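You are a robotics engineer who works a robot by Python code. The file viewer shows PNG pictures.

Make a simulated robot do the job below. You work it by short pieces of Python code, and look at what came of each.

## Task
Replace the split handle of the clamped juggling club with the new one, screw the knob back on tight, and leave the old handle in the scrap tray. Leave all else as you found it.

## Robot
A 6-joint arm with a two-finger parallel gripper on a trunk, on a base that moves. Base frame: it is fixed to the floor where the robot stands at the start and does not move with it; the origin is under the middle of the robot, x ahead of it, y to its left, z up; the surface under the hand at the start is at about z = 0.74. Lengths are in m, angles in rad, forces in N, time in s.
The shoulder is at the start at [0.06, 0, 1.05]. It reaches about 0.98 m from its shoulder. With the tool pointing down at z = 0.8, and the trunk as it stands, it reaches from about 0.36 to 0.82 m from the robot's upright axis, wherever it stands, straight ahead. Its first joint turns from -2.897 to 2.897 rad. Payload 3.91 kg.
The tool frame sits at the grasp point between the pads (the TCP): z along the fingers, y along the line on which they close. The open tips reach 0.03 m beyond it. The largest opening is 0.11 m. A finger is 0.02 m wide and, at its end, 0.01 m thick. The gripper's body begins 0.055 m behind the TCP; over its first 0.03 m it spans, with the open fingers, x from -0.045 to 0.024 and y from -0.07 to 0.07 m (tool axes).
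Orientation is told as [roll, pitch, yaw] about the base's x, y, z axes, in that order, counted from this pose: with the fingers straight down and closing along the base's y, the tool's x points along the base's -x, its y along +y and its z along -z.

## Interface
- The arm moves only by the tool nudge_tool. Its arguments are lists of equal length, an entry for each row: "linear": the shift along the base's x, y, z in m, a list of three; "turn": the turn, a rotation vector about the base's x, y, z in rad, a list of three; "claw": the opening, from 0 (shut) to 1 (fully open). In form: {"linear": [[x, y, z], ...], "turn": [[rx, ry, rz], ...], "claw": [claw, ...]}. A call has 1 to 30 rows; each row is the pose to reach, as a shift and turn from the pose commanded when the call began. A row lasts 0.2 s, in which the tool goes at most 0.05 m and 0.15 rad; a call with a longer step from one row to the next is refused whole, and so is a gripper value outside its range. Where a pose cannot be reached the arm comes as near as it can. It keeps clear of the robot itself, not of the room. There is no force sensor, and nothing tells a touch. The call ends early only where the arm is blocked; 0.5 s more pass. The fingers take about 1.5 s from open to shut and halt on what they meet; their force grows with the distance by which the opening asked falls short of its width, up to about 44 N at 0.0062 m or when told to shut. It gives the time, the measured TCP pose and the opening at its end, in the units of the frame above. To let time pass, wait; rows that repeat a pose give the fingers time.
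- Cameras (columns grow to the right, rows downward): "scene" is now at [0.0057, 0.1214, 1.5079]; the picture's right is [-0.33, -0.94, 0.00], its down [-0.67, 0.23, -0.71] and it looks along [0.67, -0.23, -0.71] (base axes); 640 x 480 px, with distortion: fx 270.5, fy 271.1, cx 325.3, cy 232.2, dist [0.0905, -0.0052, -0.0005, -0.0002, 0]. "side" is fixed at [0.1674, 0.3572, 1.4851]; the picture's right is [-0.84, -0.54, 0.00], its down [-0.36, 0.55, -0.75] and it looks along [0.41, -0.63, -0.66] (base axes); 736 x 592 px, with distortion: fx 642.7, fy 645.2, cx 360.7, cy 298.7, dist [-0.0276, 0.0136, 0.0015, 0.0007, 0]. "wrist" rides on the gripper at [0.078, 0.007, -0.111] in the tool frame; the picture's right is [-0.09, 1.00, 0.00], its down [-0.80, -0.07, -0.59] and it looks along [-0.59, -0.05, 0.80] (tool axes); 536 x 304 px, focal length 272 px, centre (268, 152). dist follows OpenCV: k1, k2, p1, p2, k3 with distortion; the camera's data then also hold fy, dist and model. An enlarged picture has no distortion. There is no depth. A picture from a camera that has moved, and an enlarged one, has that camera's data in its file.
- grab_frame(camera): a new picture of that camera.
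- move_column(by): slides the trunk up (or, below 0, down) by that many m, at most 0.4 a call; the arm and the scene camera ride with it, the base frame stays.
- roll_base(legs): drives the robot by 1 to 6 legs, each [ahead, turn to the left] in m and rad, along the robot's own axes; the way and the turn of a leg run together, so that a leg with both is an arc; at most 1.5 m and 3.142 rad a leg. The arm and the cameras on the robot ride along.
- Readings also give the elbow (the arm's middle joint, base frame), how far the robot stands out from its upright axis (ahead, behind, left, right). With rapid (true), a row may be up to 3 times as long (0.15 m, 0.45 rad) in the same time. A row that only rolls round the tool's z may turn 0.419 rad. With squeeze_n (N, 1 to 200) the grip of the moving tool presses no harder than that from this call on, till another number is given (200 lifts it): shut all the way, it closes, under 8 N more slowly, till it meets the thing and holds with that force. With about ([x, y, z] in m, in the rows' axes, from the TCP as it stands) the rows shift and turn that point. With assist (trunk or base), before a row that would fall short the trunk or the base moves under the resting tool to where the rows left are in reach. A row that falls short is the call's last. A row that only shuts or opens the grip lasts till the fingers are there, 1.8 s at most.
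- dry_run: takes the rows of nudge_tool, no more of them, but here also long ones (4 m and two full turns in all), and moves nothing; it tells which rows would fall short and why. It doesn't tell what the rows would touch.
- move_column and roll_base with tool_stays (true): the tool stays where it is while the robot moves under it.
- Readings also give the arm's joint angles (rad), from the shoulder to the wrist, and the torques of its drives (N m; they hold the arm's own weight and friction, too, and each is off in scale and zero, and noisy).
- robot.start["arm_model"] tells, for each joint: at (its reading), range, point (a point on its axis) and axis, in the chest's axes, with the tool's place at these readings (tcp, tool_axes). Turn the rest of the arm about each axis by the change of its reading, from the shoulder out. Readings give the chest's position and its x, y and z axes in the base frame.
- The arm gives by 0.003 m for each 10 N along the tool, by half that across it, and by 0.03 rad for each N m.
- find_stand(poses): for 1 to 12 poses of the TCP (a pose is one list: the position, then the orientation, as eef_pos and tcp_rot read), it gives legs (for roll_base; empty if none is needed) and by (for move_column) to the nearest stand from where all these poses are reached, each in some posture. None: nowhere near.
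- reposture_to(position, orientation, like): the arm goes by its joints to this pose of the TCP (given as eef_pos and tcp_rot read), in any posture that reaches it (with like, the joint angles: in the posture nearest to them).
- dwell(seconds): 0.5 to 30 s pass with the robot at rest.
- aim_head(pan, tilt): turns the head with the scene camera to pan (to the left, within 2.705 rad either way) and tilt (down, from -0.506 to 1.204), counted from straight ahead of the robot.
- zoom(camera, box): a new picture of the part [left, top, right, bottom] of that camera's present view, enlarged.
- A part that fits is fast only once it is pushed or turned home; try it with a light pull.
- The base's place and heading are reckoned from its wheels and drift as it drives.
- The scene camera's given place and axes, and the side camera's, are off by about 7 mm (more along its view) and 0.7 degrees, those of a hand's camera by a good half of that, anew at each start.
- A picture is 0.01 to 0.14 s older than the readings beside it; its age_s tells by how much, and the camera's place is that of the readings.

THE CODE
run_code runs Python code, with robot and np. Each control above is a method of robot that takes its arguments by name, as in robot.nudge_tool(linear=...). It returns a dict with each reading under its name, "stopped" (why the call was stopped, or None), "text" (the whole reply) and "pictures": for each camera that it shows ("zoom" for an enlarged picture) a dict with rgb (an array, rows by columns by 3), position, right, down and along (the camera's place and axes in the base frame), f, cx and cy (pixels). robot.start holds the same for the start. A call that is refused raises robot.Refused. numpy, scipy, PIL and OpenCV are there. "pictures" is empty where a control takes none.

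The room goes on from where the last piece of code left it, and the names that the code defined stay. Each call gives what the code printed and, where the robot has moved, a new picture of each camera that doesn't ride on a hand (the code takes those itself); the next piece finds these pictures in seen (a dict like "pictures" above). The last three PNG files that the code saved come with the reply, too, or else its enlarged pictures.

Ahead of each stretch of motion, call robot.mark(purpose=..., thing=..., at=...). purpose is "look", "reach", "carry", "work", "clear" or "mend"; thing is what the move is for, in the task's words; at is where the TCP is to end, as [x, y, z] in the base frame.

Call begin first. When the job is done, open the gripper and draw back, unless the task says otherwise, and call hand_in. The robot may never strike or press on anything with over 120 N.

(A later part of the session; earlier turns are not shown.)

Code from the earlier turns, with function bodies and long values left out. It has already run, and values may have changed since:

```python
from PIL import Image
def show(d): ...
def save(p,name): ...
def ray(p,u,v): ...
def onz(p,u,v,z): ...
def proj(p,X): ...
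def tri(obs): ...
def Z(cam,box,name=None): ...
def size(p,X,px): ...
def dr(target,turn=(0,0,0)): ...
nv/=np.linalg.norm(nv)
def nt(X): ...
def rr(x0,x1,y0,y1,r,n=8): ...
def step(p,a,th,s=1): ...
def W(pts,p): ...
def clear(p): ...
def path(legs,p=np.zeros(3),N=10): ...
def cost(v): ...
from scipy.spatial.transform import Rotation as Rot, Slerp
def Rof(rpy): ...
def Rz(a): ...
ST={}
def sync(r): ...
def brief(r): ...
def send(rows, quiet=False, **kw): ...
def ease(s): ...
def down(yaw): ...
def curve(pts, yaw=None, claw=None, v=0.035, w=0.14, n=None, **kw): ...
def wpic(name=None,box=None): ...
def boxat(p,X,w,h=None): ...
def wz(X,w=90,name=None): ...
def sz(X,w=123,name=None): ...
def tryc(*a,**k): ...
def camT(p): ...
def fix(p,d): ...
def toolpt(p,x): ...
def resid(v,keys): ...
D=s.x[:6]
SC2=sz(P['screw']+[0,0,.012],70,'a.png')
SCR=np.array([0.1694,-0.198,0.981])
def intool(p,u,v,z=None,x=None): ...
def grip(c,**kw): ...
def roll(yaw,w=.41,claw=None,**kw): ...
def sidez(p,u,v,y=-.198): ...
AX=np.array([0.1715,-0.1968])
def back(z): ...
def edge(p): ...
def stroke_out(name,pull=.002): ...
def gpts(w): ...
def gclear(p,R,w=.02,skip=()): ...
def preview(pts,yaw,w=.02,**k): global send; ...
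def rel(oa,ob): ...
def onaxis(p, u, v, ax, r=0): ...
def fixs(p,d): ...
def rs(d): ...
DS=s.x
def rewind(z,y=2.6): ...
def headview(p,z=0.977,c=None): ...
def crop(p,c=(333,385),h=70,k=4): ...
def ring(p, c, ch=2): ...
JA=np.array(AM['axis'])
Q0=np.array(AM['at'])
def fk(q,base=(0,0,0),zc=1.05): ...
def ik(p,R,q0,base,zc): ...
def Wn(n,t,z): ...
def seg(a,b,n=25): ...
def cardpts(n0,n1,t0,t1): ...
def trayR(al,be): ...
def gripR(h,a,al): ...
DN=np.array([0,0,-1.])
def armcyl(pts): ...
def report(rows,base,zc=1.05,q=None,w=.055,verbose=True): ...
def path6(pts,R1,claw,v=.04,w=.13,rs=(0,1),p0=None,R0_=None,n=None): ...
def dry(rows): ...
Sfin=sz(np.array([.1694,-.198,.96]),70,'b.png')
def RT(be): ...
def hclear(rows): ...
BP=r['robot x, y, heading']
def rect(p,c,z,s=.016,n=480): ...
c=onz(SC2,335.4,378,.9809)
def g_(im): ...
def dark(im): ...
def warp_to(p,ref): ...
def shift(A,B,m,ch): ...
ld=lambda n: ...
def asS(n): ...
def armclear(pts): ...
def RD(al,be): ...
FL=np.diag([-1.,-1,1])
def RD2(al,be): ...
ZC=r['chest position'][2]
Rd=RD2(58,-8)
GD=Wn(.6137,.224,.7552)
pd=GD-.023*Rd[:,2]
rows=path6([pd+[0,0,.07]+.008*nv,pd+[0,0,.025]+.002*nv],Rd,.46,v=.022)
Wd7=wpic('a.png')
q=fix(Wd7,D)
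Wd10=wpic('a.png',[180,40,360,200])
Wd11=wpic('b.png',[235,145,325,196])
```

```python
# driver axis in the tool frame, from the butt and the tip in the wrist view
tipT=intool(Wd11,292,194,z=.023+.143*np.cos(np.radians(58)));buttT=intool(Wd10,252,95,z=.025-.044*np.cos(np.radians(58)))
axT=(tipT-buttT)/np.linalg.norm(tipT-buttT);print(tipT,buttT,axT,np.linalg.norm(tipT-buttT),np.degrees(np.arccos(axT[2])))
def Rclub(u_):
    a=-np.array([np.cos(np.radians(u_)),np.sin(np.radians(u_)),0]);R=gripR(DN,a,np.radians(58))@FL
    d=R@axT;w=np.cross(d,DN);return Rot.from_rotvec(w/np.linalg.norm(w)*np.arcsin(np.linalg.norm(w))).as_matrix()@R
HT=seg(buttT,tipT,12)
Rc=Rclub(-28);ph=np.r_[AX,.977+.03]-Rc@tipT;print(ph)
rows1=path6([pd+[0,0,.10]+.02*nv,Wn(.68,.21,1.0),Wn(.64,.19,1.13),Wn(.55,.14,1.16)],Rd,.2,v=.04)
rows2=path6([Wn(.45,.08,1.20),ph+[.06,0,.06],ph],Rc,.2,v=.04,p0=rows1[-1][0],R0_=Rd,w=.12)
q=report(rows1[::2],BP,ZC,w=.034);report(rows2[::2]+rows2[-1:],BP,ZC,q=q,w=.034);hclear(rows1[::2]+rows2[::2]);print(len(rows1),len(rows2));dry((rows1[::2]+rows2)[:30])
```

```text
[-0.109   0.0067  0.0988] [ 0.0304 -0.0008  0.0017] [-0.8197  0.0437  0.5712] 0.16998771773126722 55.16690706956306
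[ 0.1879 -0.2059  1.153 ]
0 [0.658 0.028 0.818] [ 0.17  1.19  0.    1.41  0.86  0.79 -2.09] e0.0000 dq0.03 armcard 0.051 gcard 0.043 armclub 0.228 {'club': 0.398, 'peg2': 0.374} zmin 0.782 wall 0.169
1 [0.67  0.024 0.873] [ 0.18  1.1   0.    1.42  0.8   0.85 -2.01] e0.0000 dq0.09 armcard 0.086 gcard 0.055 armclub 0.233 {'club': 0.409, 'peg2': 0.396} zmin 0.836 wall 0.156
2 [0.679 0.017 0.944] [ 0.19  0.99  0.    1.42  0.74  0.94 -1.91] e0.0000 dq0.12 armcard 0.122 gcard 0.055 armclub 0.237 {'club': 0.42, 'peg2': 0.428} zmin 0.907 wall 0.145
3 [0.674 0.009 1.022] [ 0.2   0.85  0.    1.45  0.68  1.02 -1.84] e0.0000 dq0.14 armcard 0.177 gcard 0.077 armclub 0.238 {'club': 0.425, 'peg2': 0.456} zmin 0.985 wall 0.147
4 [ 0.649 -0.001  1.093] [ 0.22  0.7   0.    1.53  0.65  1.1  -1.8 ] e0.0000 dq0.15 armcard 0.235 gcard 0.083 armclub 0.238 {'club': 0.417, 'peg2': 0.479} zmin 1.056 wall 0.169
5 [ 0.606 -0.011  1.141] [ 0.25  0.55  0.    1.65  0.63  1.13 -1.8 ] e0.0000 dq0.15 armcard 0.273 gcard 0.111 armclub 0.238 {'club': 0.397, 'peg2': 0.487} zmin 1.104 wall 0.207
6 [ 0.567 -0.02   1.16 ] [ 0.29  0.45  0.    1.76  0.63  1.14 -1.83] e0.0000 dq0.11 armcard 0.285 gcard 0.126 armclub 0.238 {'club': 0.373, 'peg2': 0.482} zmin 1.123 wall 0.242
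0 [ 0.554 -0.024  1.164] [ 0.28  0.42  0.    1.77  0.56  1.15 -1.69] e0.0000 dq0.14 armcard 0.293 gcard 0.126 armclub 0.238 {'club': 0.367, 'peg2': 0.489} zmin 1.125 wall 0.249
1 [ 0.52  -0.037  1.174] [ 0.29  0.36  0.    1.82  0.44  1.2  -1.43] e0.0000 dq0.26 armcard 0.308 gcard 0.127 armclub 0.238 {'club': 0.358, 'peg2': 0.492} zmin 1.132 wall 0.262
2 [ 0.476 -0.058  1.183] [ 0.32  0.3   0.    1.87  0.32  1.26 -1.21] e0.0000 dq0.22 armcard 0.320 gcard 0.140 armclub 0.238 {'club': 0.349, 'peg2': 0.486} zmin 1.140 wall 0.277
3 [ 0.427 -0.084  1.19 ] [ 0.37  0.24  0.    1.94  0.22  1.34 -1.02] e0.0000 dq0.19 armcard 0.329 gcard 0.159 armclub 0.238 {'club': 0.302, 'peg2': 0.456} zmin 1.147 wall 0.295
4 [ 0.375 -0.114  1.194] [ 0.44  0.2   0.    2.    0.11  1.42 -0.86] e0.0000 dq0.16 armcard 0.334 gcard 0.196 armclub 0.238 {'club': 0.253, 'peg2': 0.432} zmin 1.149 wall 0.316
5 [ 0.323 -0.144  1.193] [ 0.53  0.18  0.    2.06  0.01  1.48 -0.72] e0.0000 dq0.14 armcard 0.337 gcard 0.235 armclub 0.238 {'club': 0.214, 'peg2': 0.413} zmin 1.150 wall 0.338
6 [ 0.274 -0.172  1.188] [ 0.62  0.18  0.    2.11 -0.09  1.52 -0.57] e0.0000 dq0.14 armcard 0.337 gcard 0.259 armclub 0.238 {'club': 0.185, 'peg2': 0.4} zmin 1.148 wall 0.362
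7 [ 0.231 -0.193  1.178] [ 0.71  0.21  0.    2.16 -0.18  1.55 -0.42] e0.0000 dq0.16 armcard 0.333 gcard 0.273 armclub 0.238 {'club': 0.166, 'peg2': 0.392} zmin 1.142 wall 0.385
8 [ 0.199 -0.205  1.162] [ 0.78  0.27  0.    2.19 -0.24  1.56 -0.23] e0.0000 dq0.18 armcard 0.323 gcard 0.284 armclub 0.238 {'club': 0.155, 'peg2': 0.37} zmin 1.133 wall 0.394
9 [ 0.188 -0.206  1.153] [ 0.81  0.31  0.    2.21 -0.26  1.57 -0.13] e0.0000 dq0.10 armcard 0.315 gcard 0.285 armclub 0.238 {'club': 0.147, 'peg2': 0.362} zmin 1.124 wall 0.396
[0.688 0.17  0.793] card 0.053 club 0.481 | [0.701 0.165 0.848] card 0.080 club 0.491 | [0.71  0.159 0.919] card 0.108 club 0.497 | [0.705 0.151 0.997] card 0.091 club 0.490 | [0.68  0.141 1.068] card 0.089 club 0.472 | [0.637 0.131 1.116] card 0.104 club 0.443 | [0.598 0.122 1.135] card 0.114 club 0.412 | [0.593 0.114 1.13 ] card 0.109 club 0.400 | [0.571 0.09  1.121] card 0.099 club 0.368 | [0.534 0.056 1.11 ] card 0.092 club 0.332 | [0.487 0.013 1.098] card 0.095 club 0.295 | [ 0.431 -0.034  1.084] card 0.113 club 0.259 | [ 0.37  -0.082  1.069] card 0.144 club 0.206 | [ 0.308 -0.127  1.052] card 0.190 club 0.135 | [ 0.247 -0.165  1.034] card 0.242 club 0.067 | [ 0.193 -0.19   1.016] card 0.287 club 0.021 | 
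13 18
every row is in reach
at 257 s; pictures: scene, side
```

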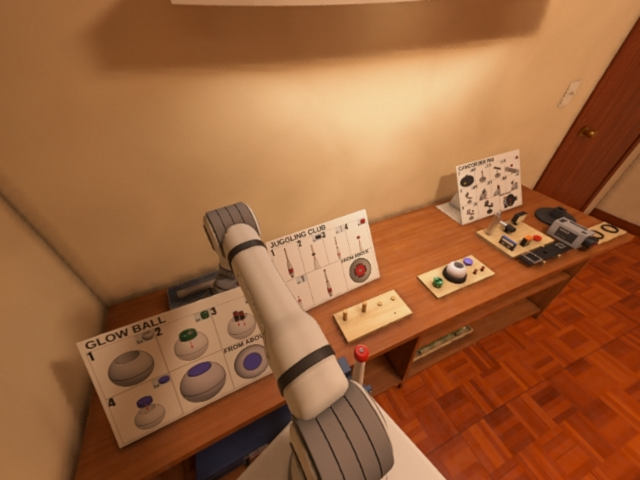

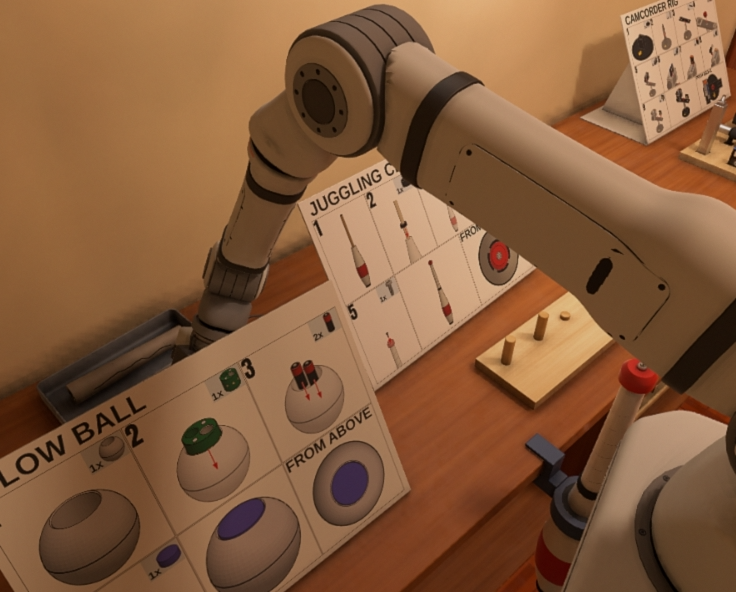

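```python
ph=ph+[0,0,.02]
rows2=path6([Wn(.45,.08,1.20),ph+[.06,0,.05],ph],Rc,.2,v=.04,p0=rows1[-1][0],R0_=Rd,w=.12)
UP1,UP2=rows1,rows2
send(rows1+rows2)
Wq=wpic('a.png',[235,145,325,196]);Sq=sz(SCR+[0,0,.025],100,'b.png');Sq2=Z('side',[540,130,736,400],'c.png');Wq2=wpic(None,[180,40,360,200])
```

```text
t 263.9 pos [0.1864, -0.2043, 1.1748] rot [-0.072, 0.961, -0.548] w 0.0336 q [0.805, 0.262, 0.0, 2.19, -0.255, 1.627, -0.145] tq [-0.09, -13.11, 0.05, -5.81, -0.37, 1.08, -0.03] chest 1.1777
at 264 s; pictures: scene, side, a.png, b.png, c.png
```

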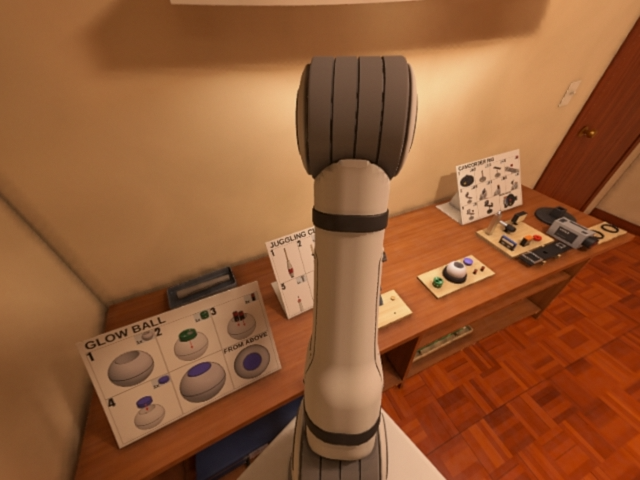

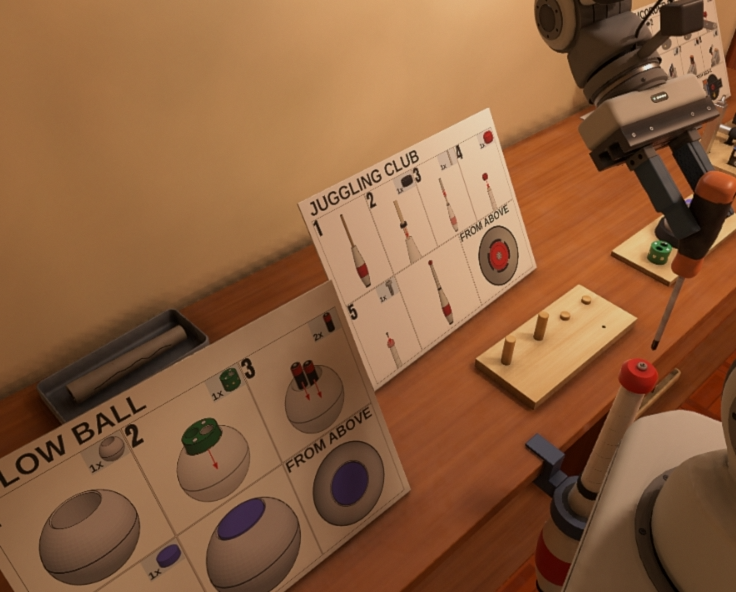

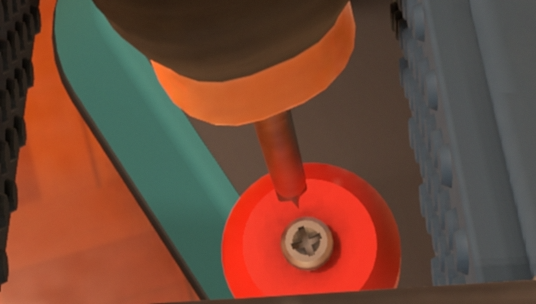

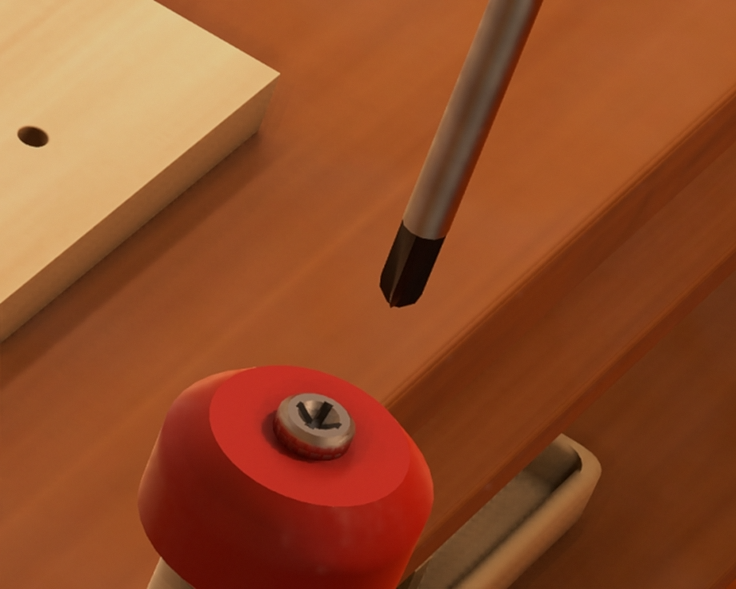

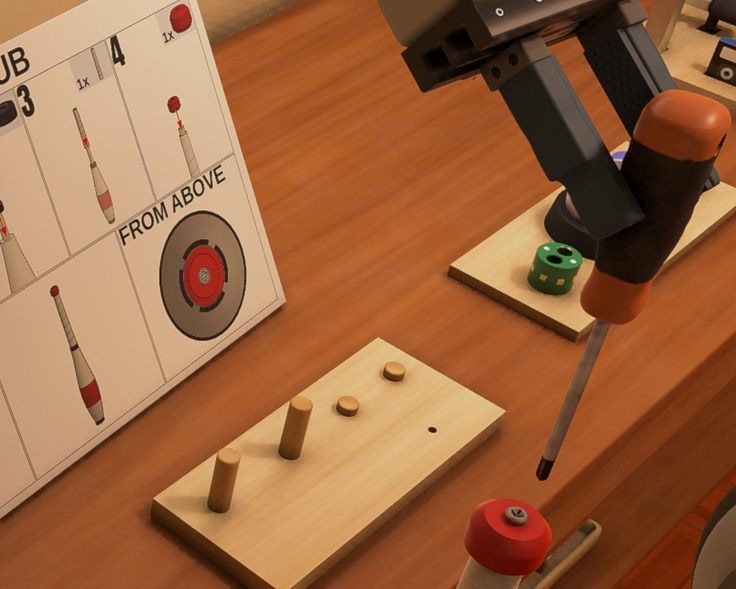

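```python
Wd=fix(Wq,D);Sf=fixs(Sq,DS)
d=rel([(Wd,294.5,199),(Sf,396,302)],[(Wd,306.5,241),(Sf,316,412)])
TIP,_=tri([(Wd,294.5,199),(Sf,396,302)])
def plane(p,a,b):
    n=np.cross(ray(p,*a)[1],ray(p,*b)[1]);return n/np.linalg.norm(n)
n1=plane(fixs(Sq2,DS),(543,475),(602,322));n1b=plane(Sf,(423,231),(514,0));n1c=plane(fixs(Sq2,DS),(543,475),(686,110))
n2=plane(Wd,(291.5,190),(274,118));n2b=plane(fix(Wq2,D),(293,260),(252,100))
for a in(n1,n1b,n1c):
    for b in(n2,n2b):
        v=np.cross(a,b);v/=np.linalg.norm(v)*np.sign(v[2]);print(v,np.degrees(np.arccos(v[2])))
print('tip in tool',Wq['tR'].T@(TIP-ST['p']),tipT)
```

```text
A [ 0.1675 -0.1964  1.0032] [0.0003 0.0003] B [ 0.171  -0.1971  0.9773] [0.0009 0.0009] B-A [ 0.0035 -0.0007 -0.0259]
[ 0.025  -0.0022  0.9997] 1.4364290563449267
[ 0.025  -0.0022  0.9997] 1.4361700256426175
[ 0.0195 -0.0004  0.9998] 1.1195071233420915
[ 0.0195 -0.0005  0.9998] 1.119588291570515
[ 0.0212 -0.001   0.9998] 1.2188738483651518
[ 0.0212 -0.001   0.9998] 1.2189183727775348
tip in tool [-0.1264  0.0058  0.1155] [-0.109   0.0067  0.0988]
at 264 s; pictures: none, as the robot has not moved
```

```python
tipT=ST['R'].T@(TIP-ST['p'])
def attip(T,R): return T-R@tipT
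Rv=Rot.from_rotvec([-.001,-.021,0]).as_matrix()@ST['R']
T=TIP+d+[0,0,.003]
robot.mark(purpose='work',thing='the screw (tighten with the screwdriver)',at=[float(x) for x in attip(T-[0,0,.006],Rv)])
send(path6([attip(T+[0,0,.01],Rv),attip(T,Rv)],Rv,.2,v=.007,rs=(0,.7)))
Wq=wpic('a.png',[235,145,325,196]);Sq=sz(SCR+[0,0,.005],60,'b.png')
```

```text
t 265.1 pos [0.1868, -0.2065, 1.1522] rot [-0.063, 0.943, -0.54] w 0.0336 q [0.808, 0.297, 0.0, 2.213, -0.253, 1.553, -0.138] tq [-0.35, -13.49, 0.09, -5.48, -0.23, 0.97, -0.03] chest 1.1777
at 265 s; pictures: scene, side, a.png, b.png
```

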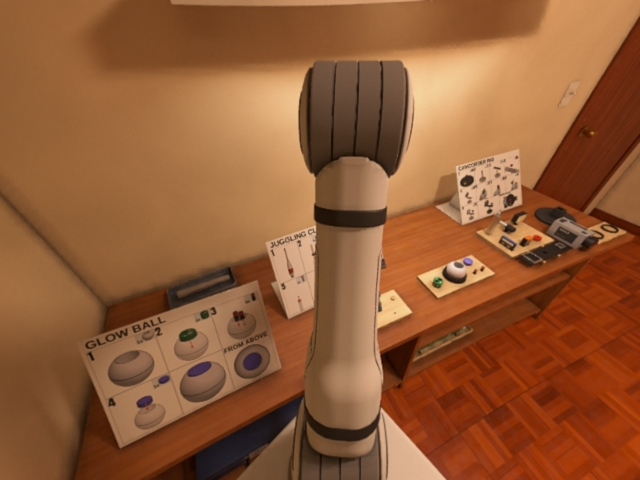

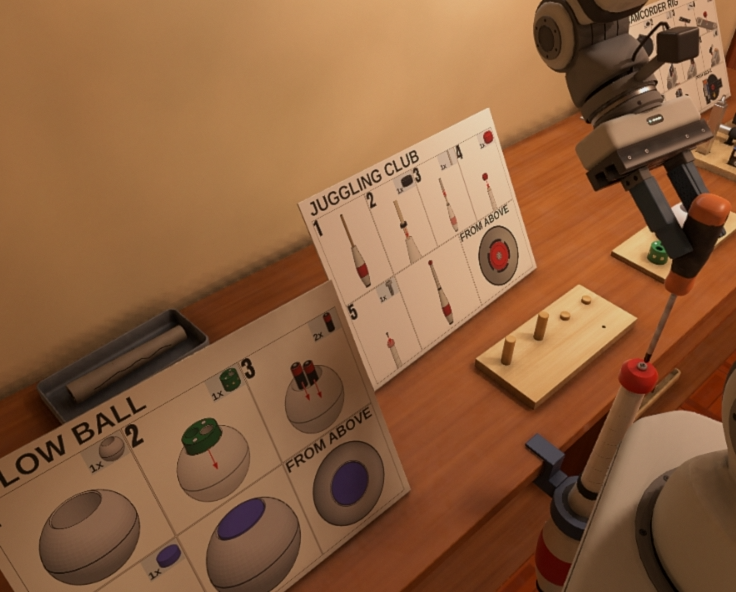

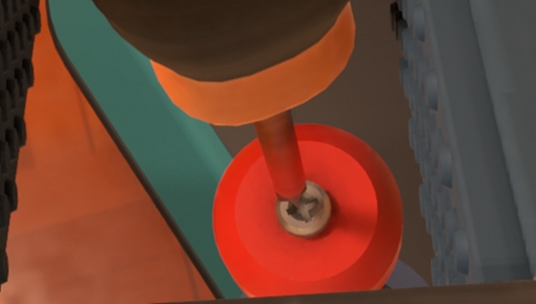

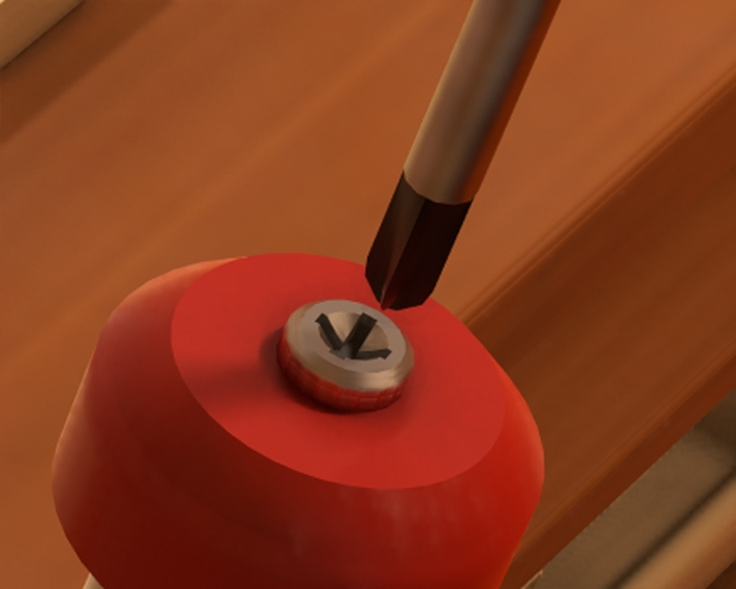

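```python
Wd=fix(Wq,D);Sf=fixs(Sq,DS)
d=rel([(Wd,294.5,199),(Sf,389,301)],[(Wd,304,206),(Sf,352,337)])
T=T+[d[0],d[1],0]
send(path6([attip(T+[0,0,d[2]+.001],Rv)],Rv,.2,n=2))
T=T+[0,0,d[2]+.001]
Wq=wpic('a.png',[235,145,325,196]);Sq=sz(SCR+[0,0,.005],60,'b.png')
```

```text
A [ 0.1704 -0.197   0.9818] [0.0006 0.0006] B [ 0.1718 -0.1958  0.9774] [0.0004 0.0004] B-A [ 0.0014  0.0011 -0.0045]
t 266.0 pos [0.1893, -0.2047, 1.1493] rot [-0.065, 0.938, -0.54] w 0.0336 q [0.803, 0.305, 0.0, 2.213, -0.25, 1.545, -0.133] tq [-0.01, -13.57, -0.02, -5.4, -0.23, 0.99, -0.07] chest 1.1777
at 266 s; pictures: scene, side, a.png, b.png
```

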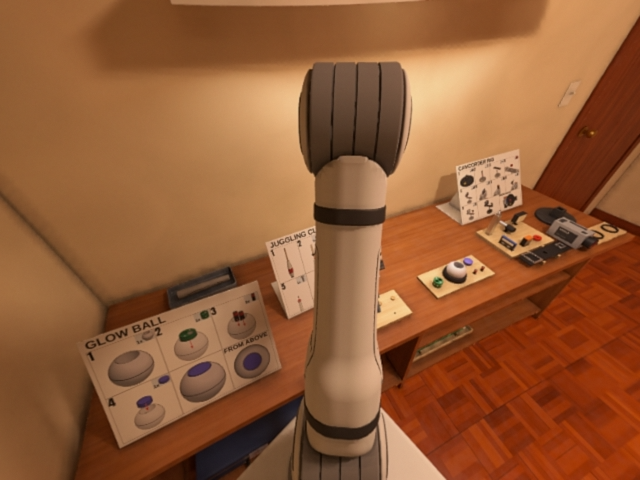

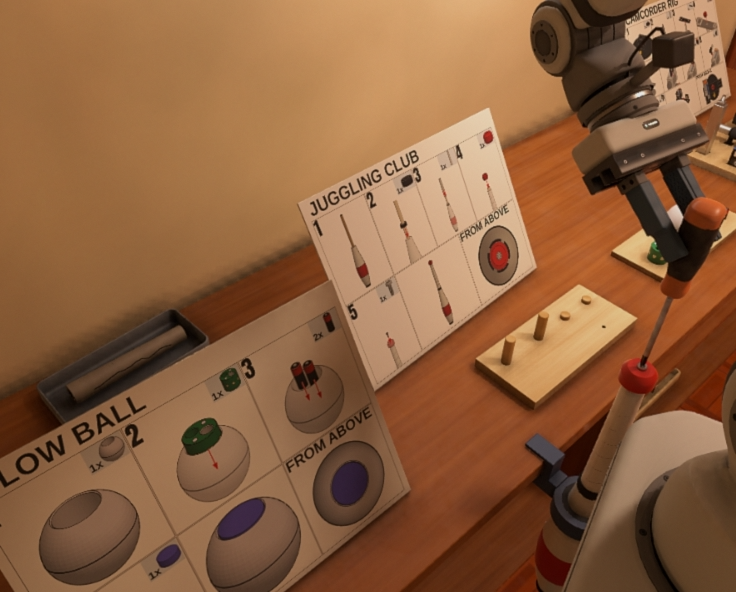

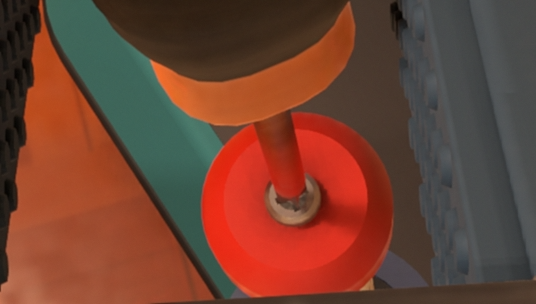

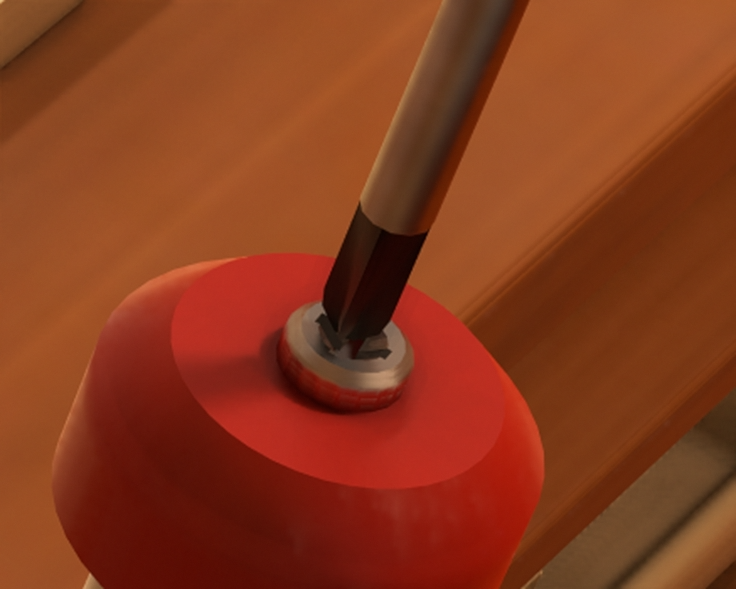

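```python
T=T+[-.0004,0,-.006]
send(path6([attip(T,Rv)],Rv,.2,n=4))
Wq=wpic('a.png',[235,145,325,196]);Sq=sz(SCR+[0,0,.005],60,'b.png');Wq3=wpic('c.png',[180,40,360,200])
```

```text
t 267.0 pos [0.1891, -0.2051, 1.1464] rot [-0.061, 0.946, -0.534] w 0.0336 q [0.805, 0.314, 0.0, 2.211, -0.25, 1.541, -0.133] tq [0.21, -10.83, -0.1, -3.8, 0.36, -1.15, -0.2] chest 1.1779
at 267 s; pictures: scene, side, a.png, b.png, c.png
```

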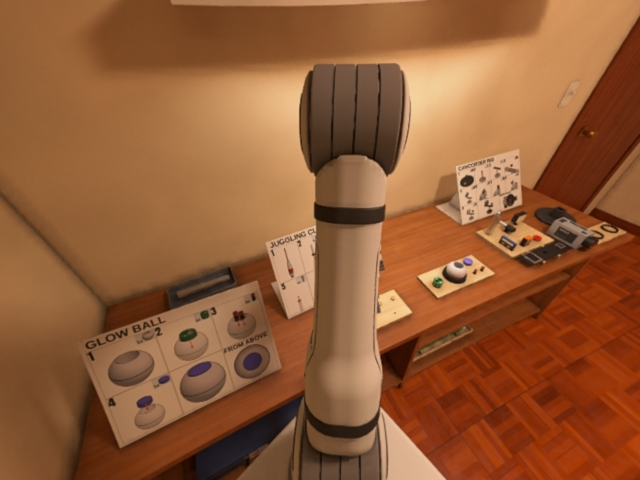

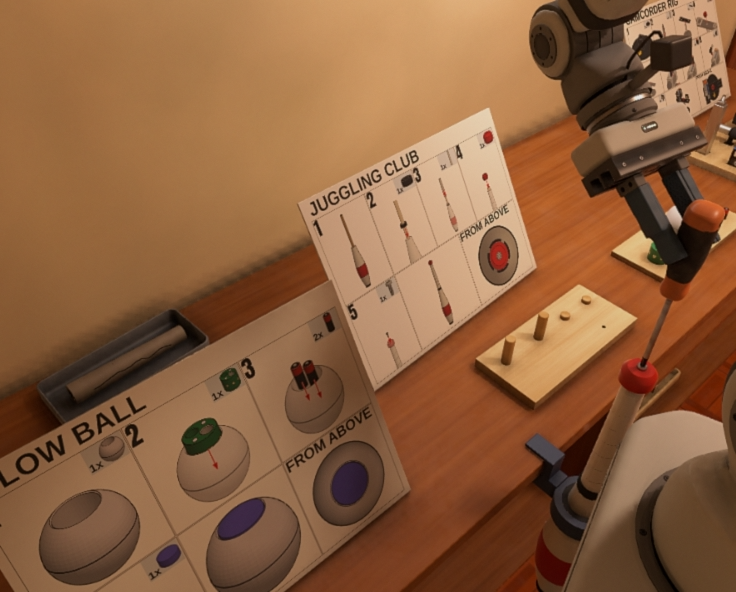

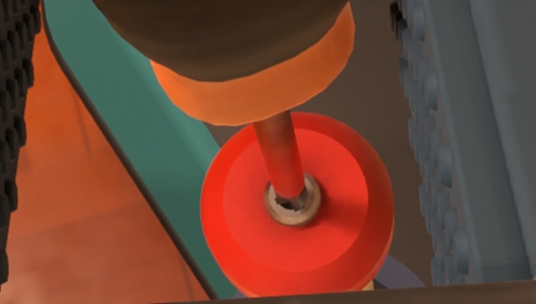

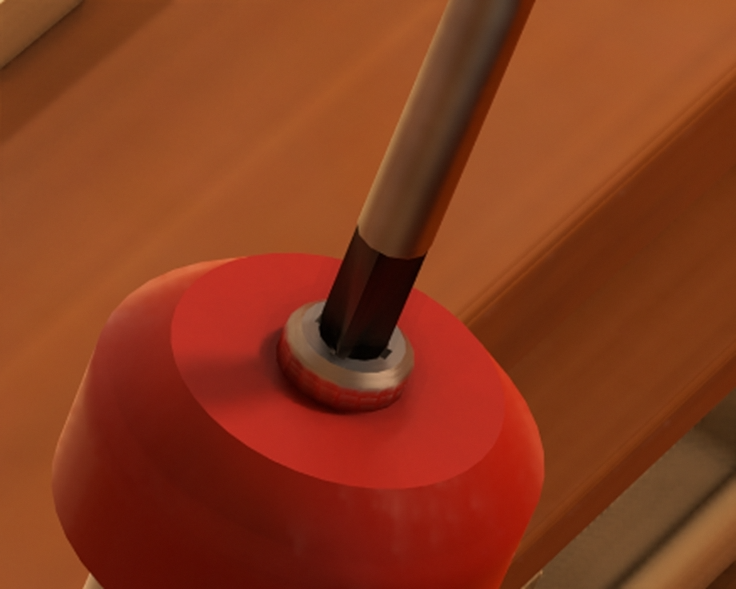

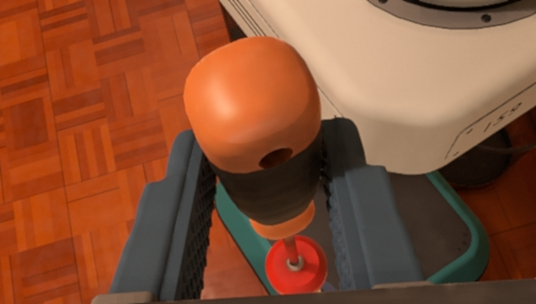

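```python
def swing(a0,a1,n):
    return [(attip(T,Rz(np.radians(-a))@Rv),Rz(np.radians(-a))@Rv,.2) for a in np.linspace(a0,a1,n+1)[1:]]
Sq0=Sq;Wq30=Wq3
send(swing(0,12,5))
Sq1=sz(SCR+[0,0,.005],60,'a.png');Wq31=wpic('c.png',[180,40,360,200])
Image.fromarray(np.hstack([rect(p,c,.9809)[60:420,60:420] for p in(SC2,Sfin,Sq0,Sq1)])).save('b.png')
```

```text
t 268.4 pos [0.1876, -0.209, 1.1461] rot [-0.048, 0.95, -0.726] w 0.0331 q [0.895, 0.332, 0.0, 2.183, -0.159, 1.566, -0.08] tq [0.51, -10.91, 0.06, -5.32, 0.21, -1.25, 0.24] chest 1.1766
at 268 s; pictures: scene, side, a.png, c.png, b.png
```

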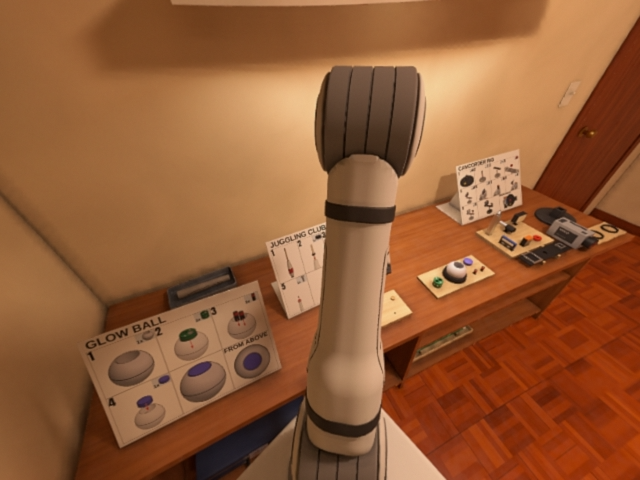

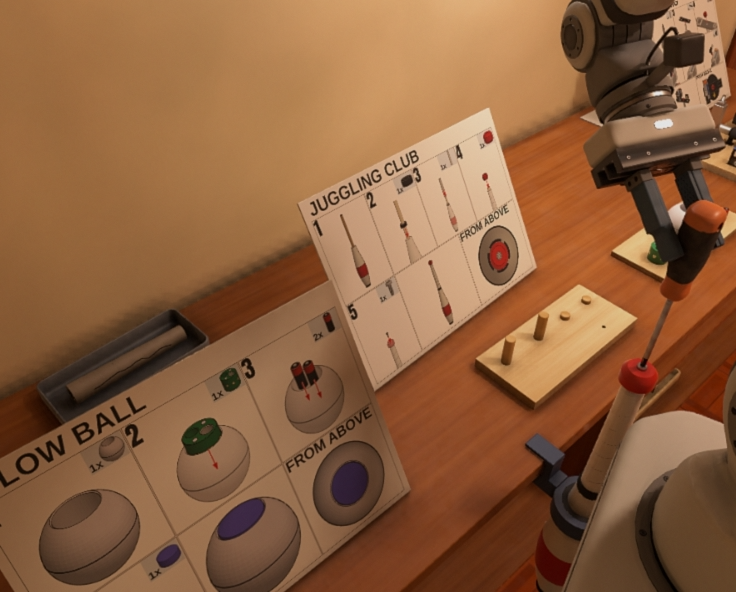

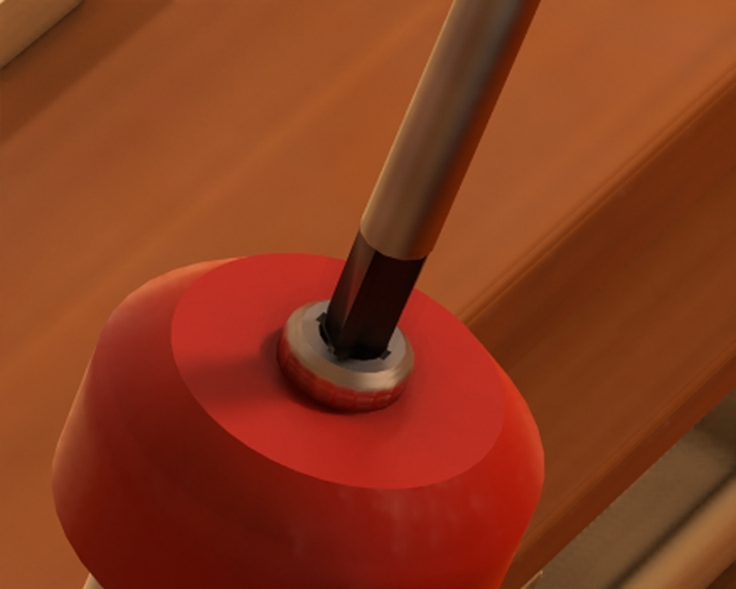

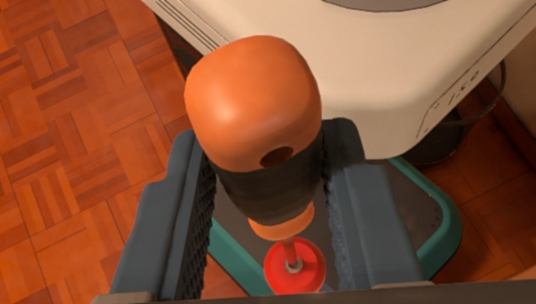

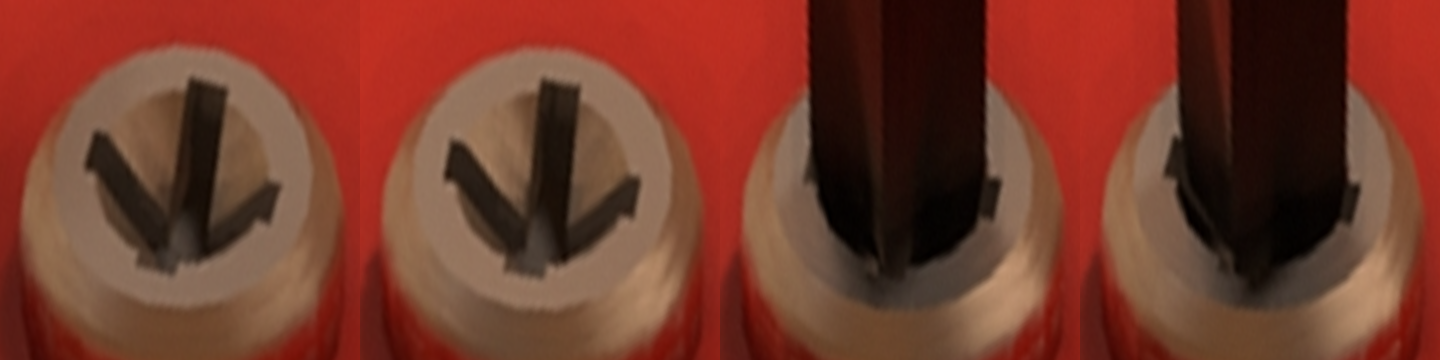

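```python
def axes(q):
    R=np.eye(3);out=[]
    for i in range(7):
        out.append(R@JA[i])
        if i!=2: R=R@Rot.from_rotvec(JA[i]/np.linalg.norm(JA[i])*(q[i]-Q0[i])).as_matrix()
    return np.array(out)@Rz(BP[2]).T
qf=np.array([0.803,0.305,0.0,2.213,-0.25,1.545,-0.133]);tf=np.array([-0.1,-13.55,0,-5.44,-0.23,0.98,-0.05])
def wrench(q,tq):
    A0=axes(qf);A1=axes(q);p0,R0_,_=fk(qf,BP,ZC);p1,R1,pts=fk(q,BP,ZC)
    g=lambda A,R:A@np.cross(R[:,2],[0,0,1.])
    k=(tf[5]+.05)/g(A0,R0_)[5];base=tf+k*(g(A1,R1)-g(A0,R0_))
    tip=p1+R1@tipT;J=[np.r_[np.cross(A1[i],tip-pts[i]),A1[i][2]] for i in(0,4,5,6)]
    J=np.array(J);x=np.linalg.solve(J,(np.array(tq)-base)[[0,4,5,6]]);sd=np.sqrt((np.linalg.inv(J)**2)@np.array([.2,.08,.1,.04])**2)
    return x.round(2),sd.round(2)
print('seated',wrench([0.805,0.314,0.0,2.211,-0.25,1.541,-0.133],[0.21,-10.83,-0.1,-3.8,0.36,-1.15,-0.2]))
print('12',wrench(ST['last']['joint angles'],ST['last']['joint torques']))
send(swing(12,18,3))
print('18',wrench(ST['last']['joint angles'],ST['last']['joint torques']))
Sq2=sz(SCR+[0,0,.005],60,'a.png');Wq32=wpic('c.png',[180,40,360,200])
Image.fromarray(np.hstack([rect(p,c,.9809)[60:420,60:420] for p in(SC2,Sq0,Sq1,Sq2)])).save('b.png')
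```

```text
seated (array([ -3.71,   2.85, -19.  ,   0.08]), array([1.53, 0.83, 2.75, 0.06]))
12 (array([ -1.76,   0.76, -15.04,  -0.36]), array([2.13, 1.77, 4.32, 0.06]))
t 269.3 pos [0.1852, -0.21, 1.1457] rot [-0.052, 0.952, -0.829] w 0.0331 q [0.939, 0.339, 0.0, 2.173, -0.112, 1.576, -0.045] tq [0.6, -11.11, -0.01, -5.22, 0.41, -1.05, 0.21] chest 1.1766  
18 (array([ -3.63,   3.7 , -19.14,  -0.44]), array([2.78, 2.8 , 6.12, 0.06]))
at 269 s; pictures: scene, side, a.png, c.png, b.png
```

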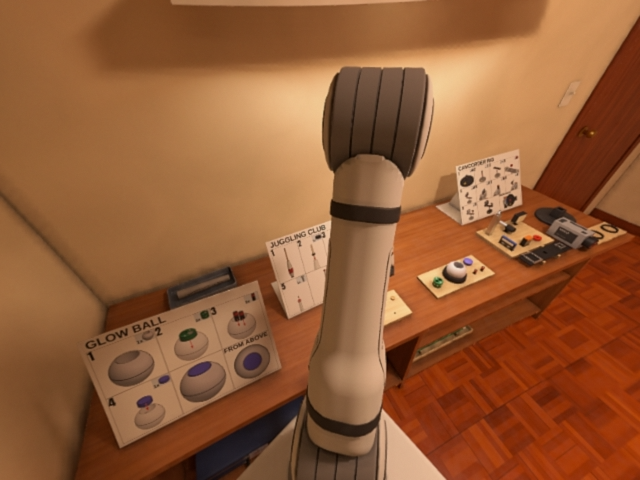

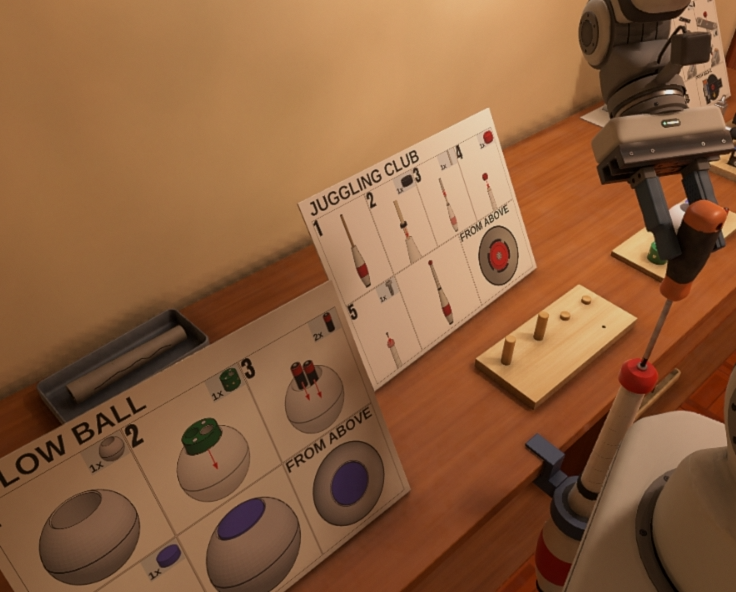

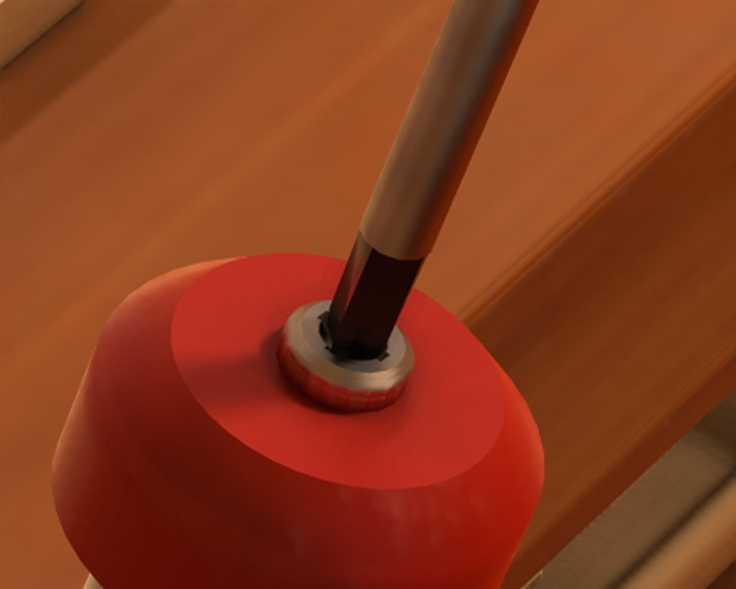

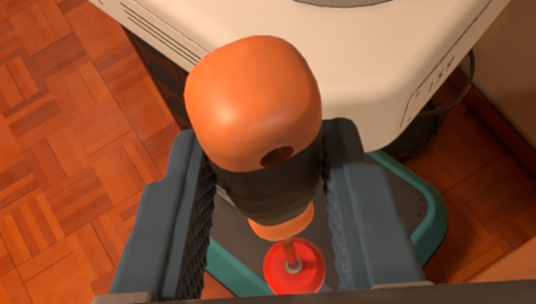

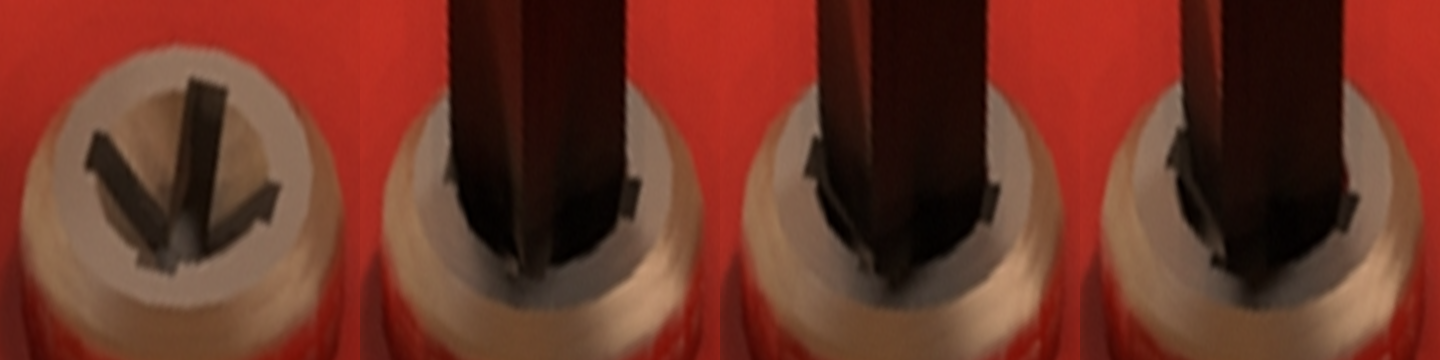

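```python
send(swing(18,26,3))
print('26',wrench(ST['last']['joint angles'],ST['last']['joint torques']))
Sq3=sz(SCR+[0,0,.005],60,'a.png');Wq33=wpic('c.png',[180,40,360,200])
Image.fromarray(np.hstack([rect(p,c,.9809)[60:420,60:420] for p in(SC2,Sq1,Sq2,Sq3)])).save('b.png')
```

```text
t 270.3 pos [0.1847, -0.2127, 1.146] rot [-0.047, 0.953, -0.963] w 0.0331 q [1.002, 0.344, 0.0, 2.166, -0.051, 1.583, -0.003] tq [0.19, -11.28, -0.03, -4.82, 0.08, -1.15, 0.43] chest 1.1766  
26 (array([ 13.46, -19.48,  24.89,  -0.56]), array([ 5.8 ,  7.67, 14.81,  0.06]))
at 270 s; pictures: scene, side, a.png, c.png, b.png
```

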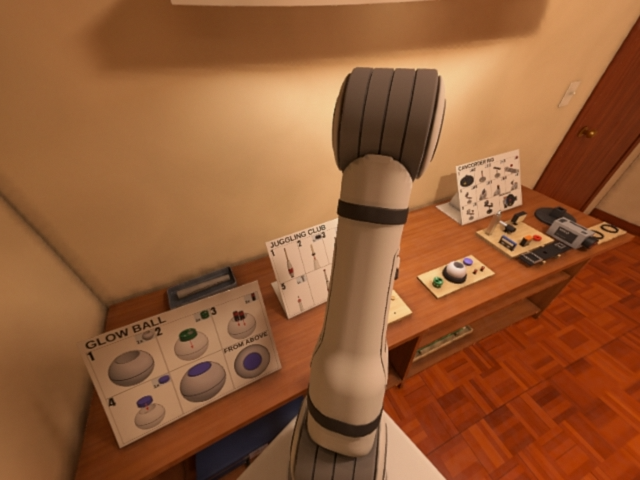

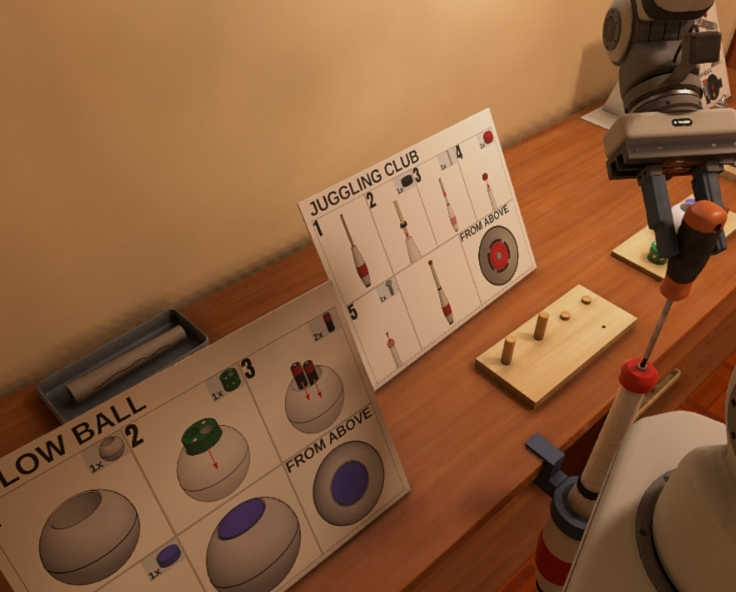

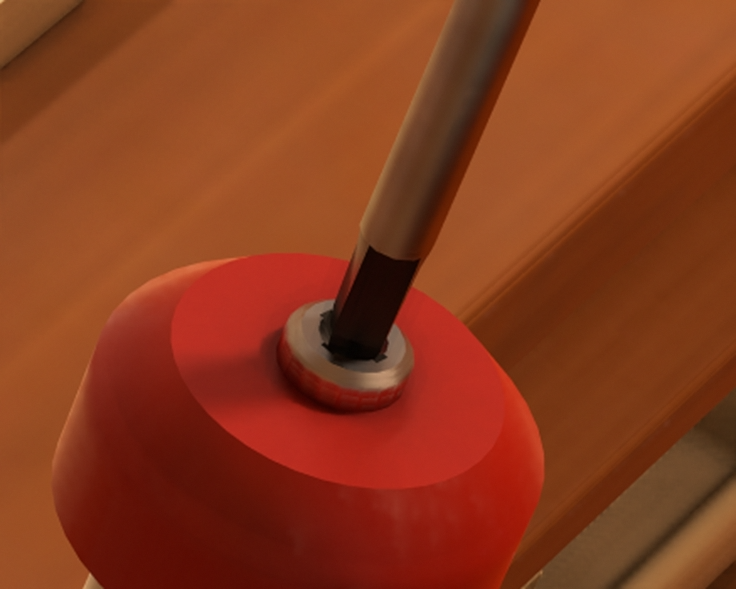

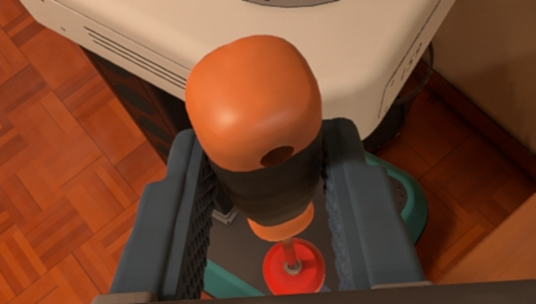

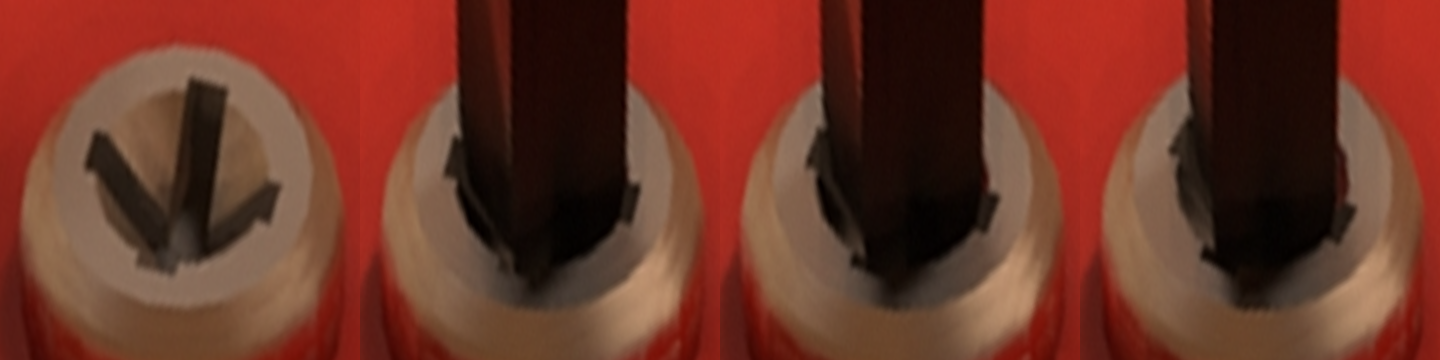

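```python
send(swing(26,34,3))
print('34',wrench(ST['last']['joint angles'],ST['last']['joint torques']))
Sq4=sz(SCR+[0,0,.005],60,'a.png');Wq34=wpic('c.png',[180,40,360,200])
Image.fromarray(np.hstack([rect(p,c,.9809)[60:420,60:420] for p in(SC2,Sq2,Sq3,Sq4)])).save('b.png')
```

```text
t 271.2 pos [0.1807, -0.2127, 1.1456] rot [-0.041, 0.955, -1.097] w 0.0331 q [1.063, 0.344, 0.0, 2.166, 0.012, 1.585, 0.038] tq [0.85, -11.73, 0.0, -4.96, 0.07, -1.25, 0.53] chest 1.1766  
34 (array([ -2.21,   1.35, -15.48,  -0.68]), array([ 8.9 , 15.85, 27.91,  0.06]))
at 271 s; pictures: scene, side, a.png, c.png, b.png
```

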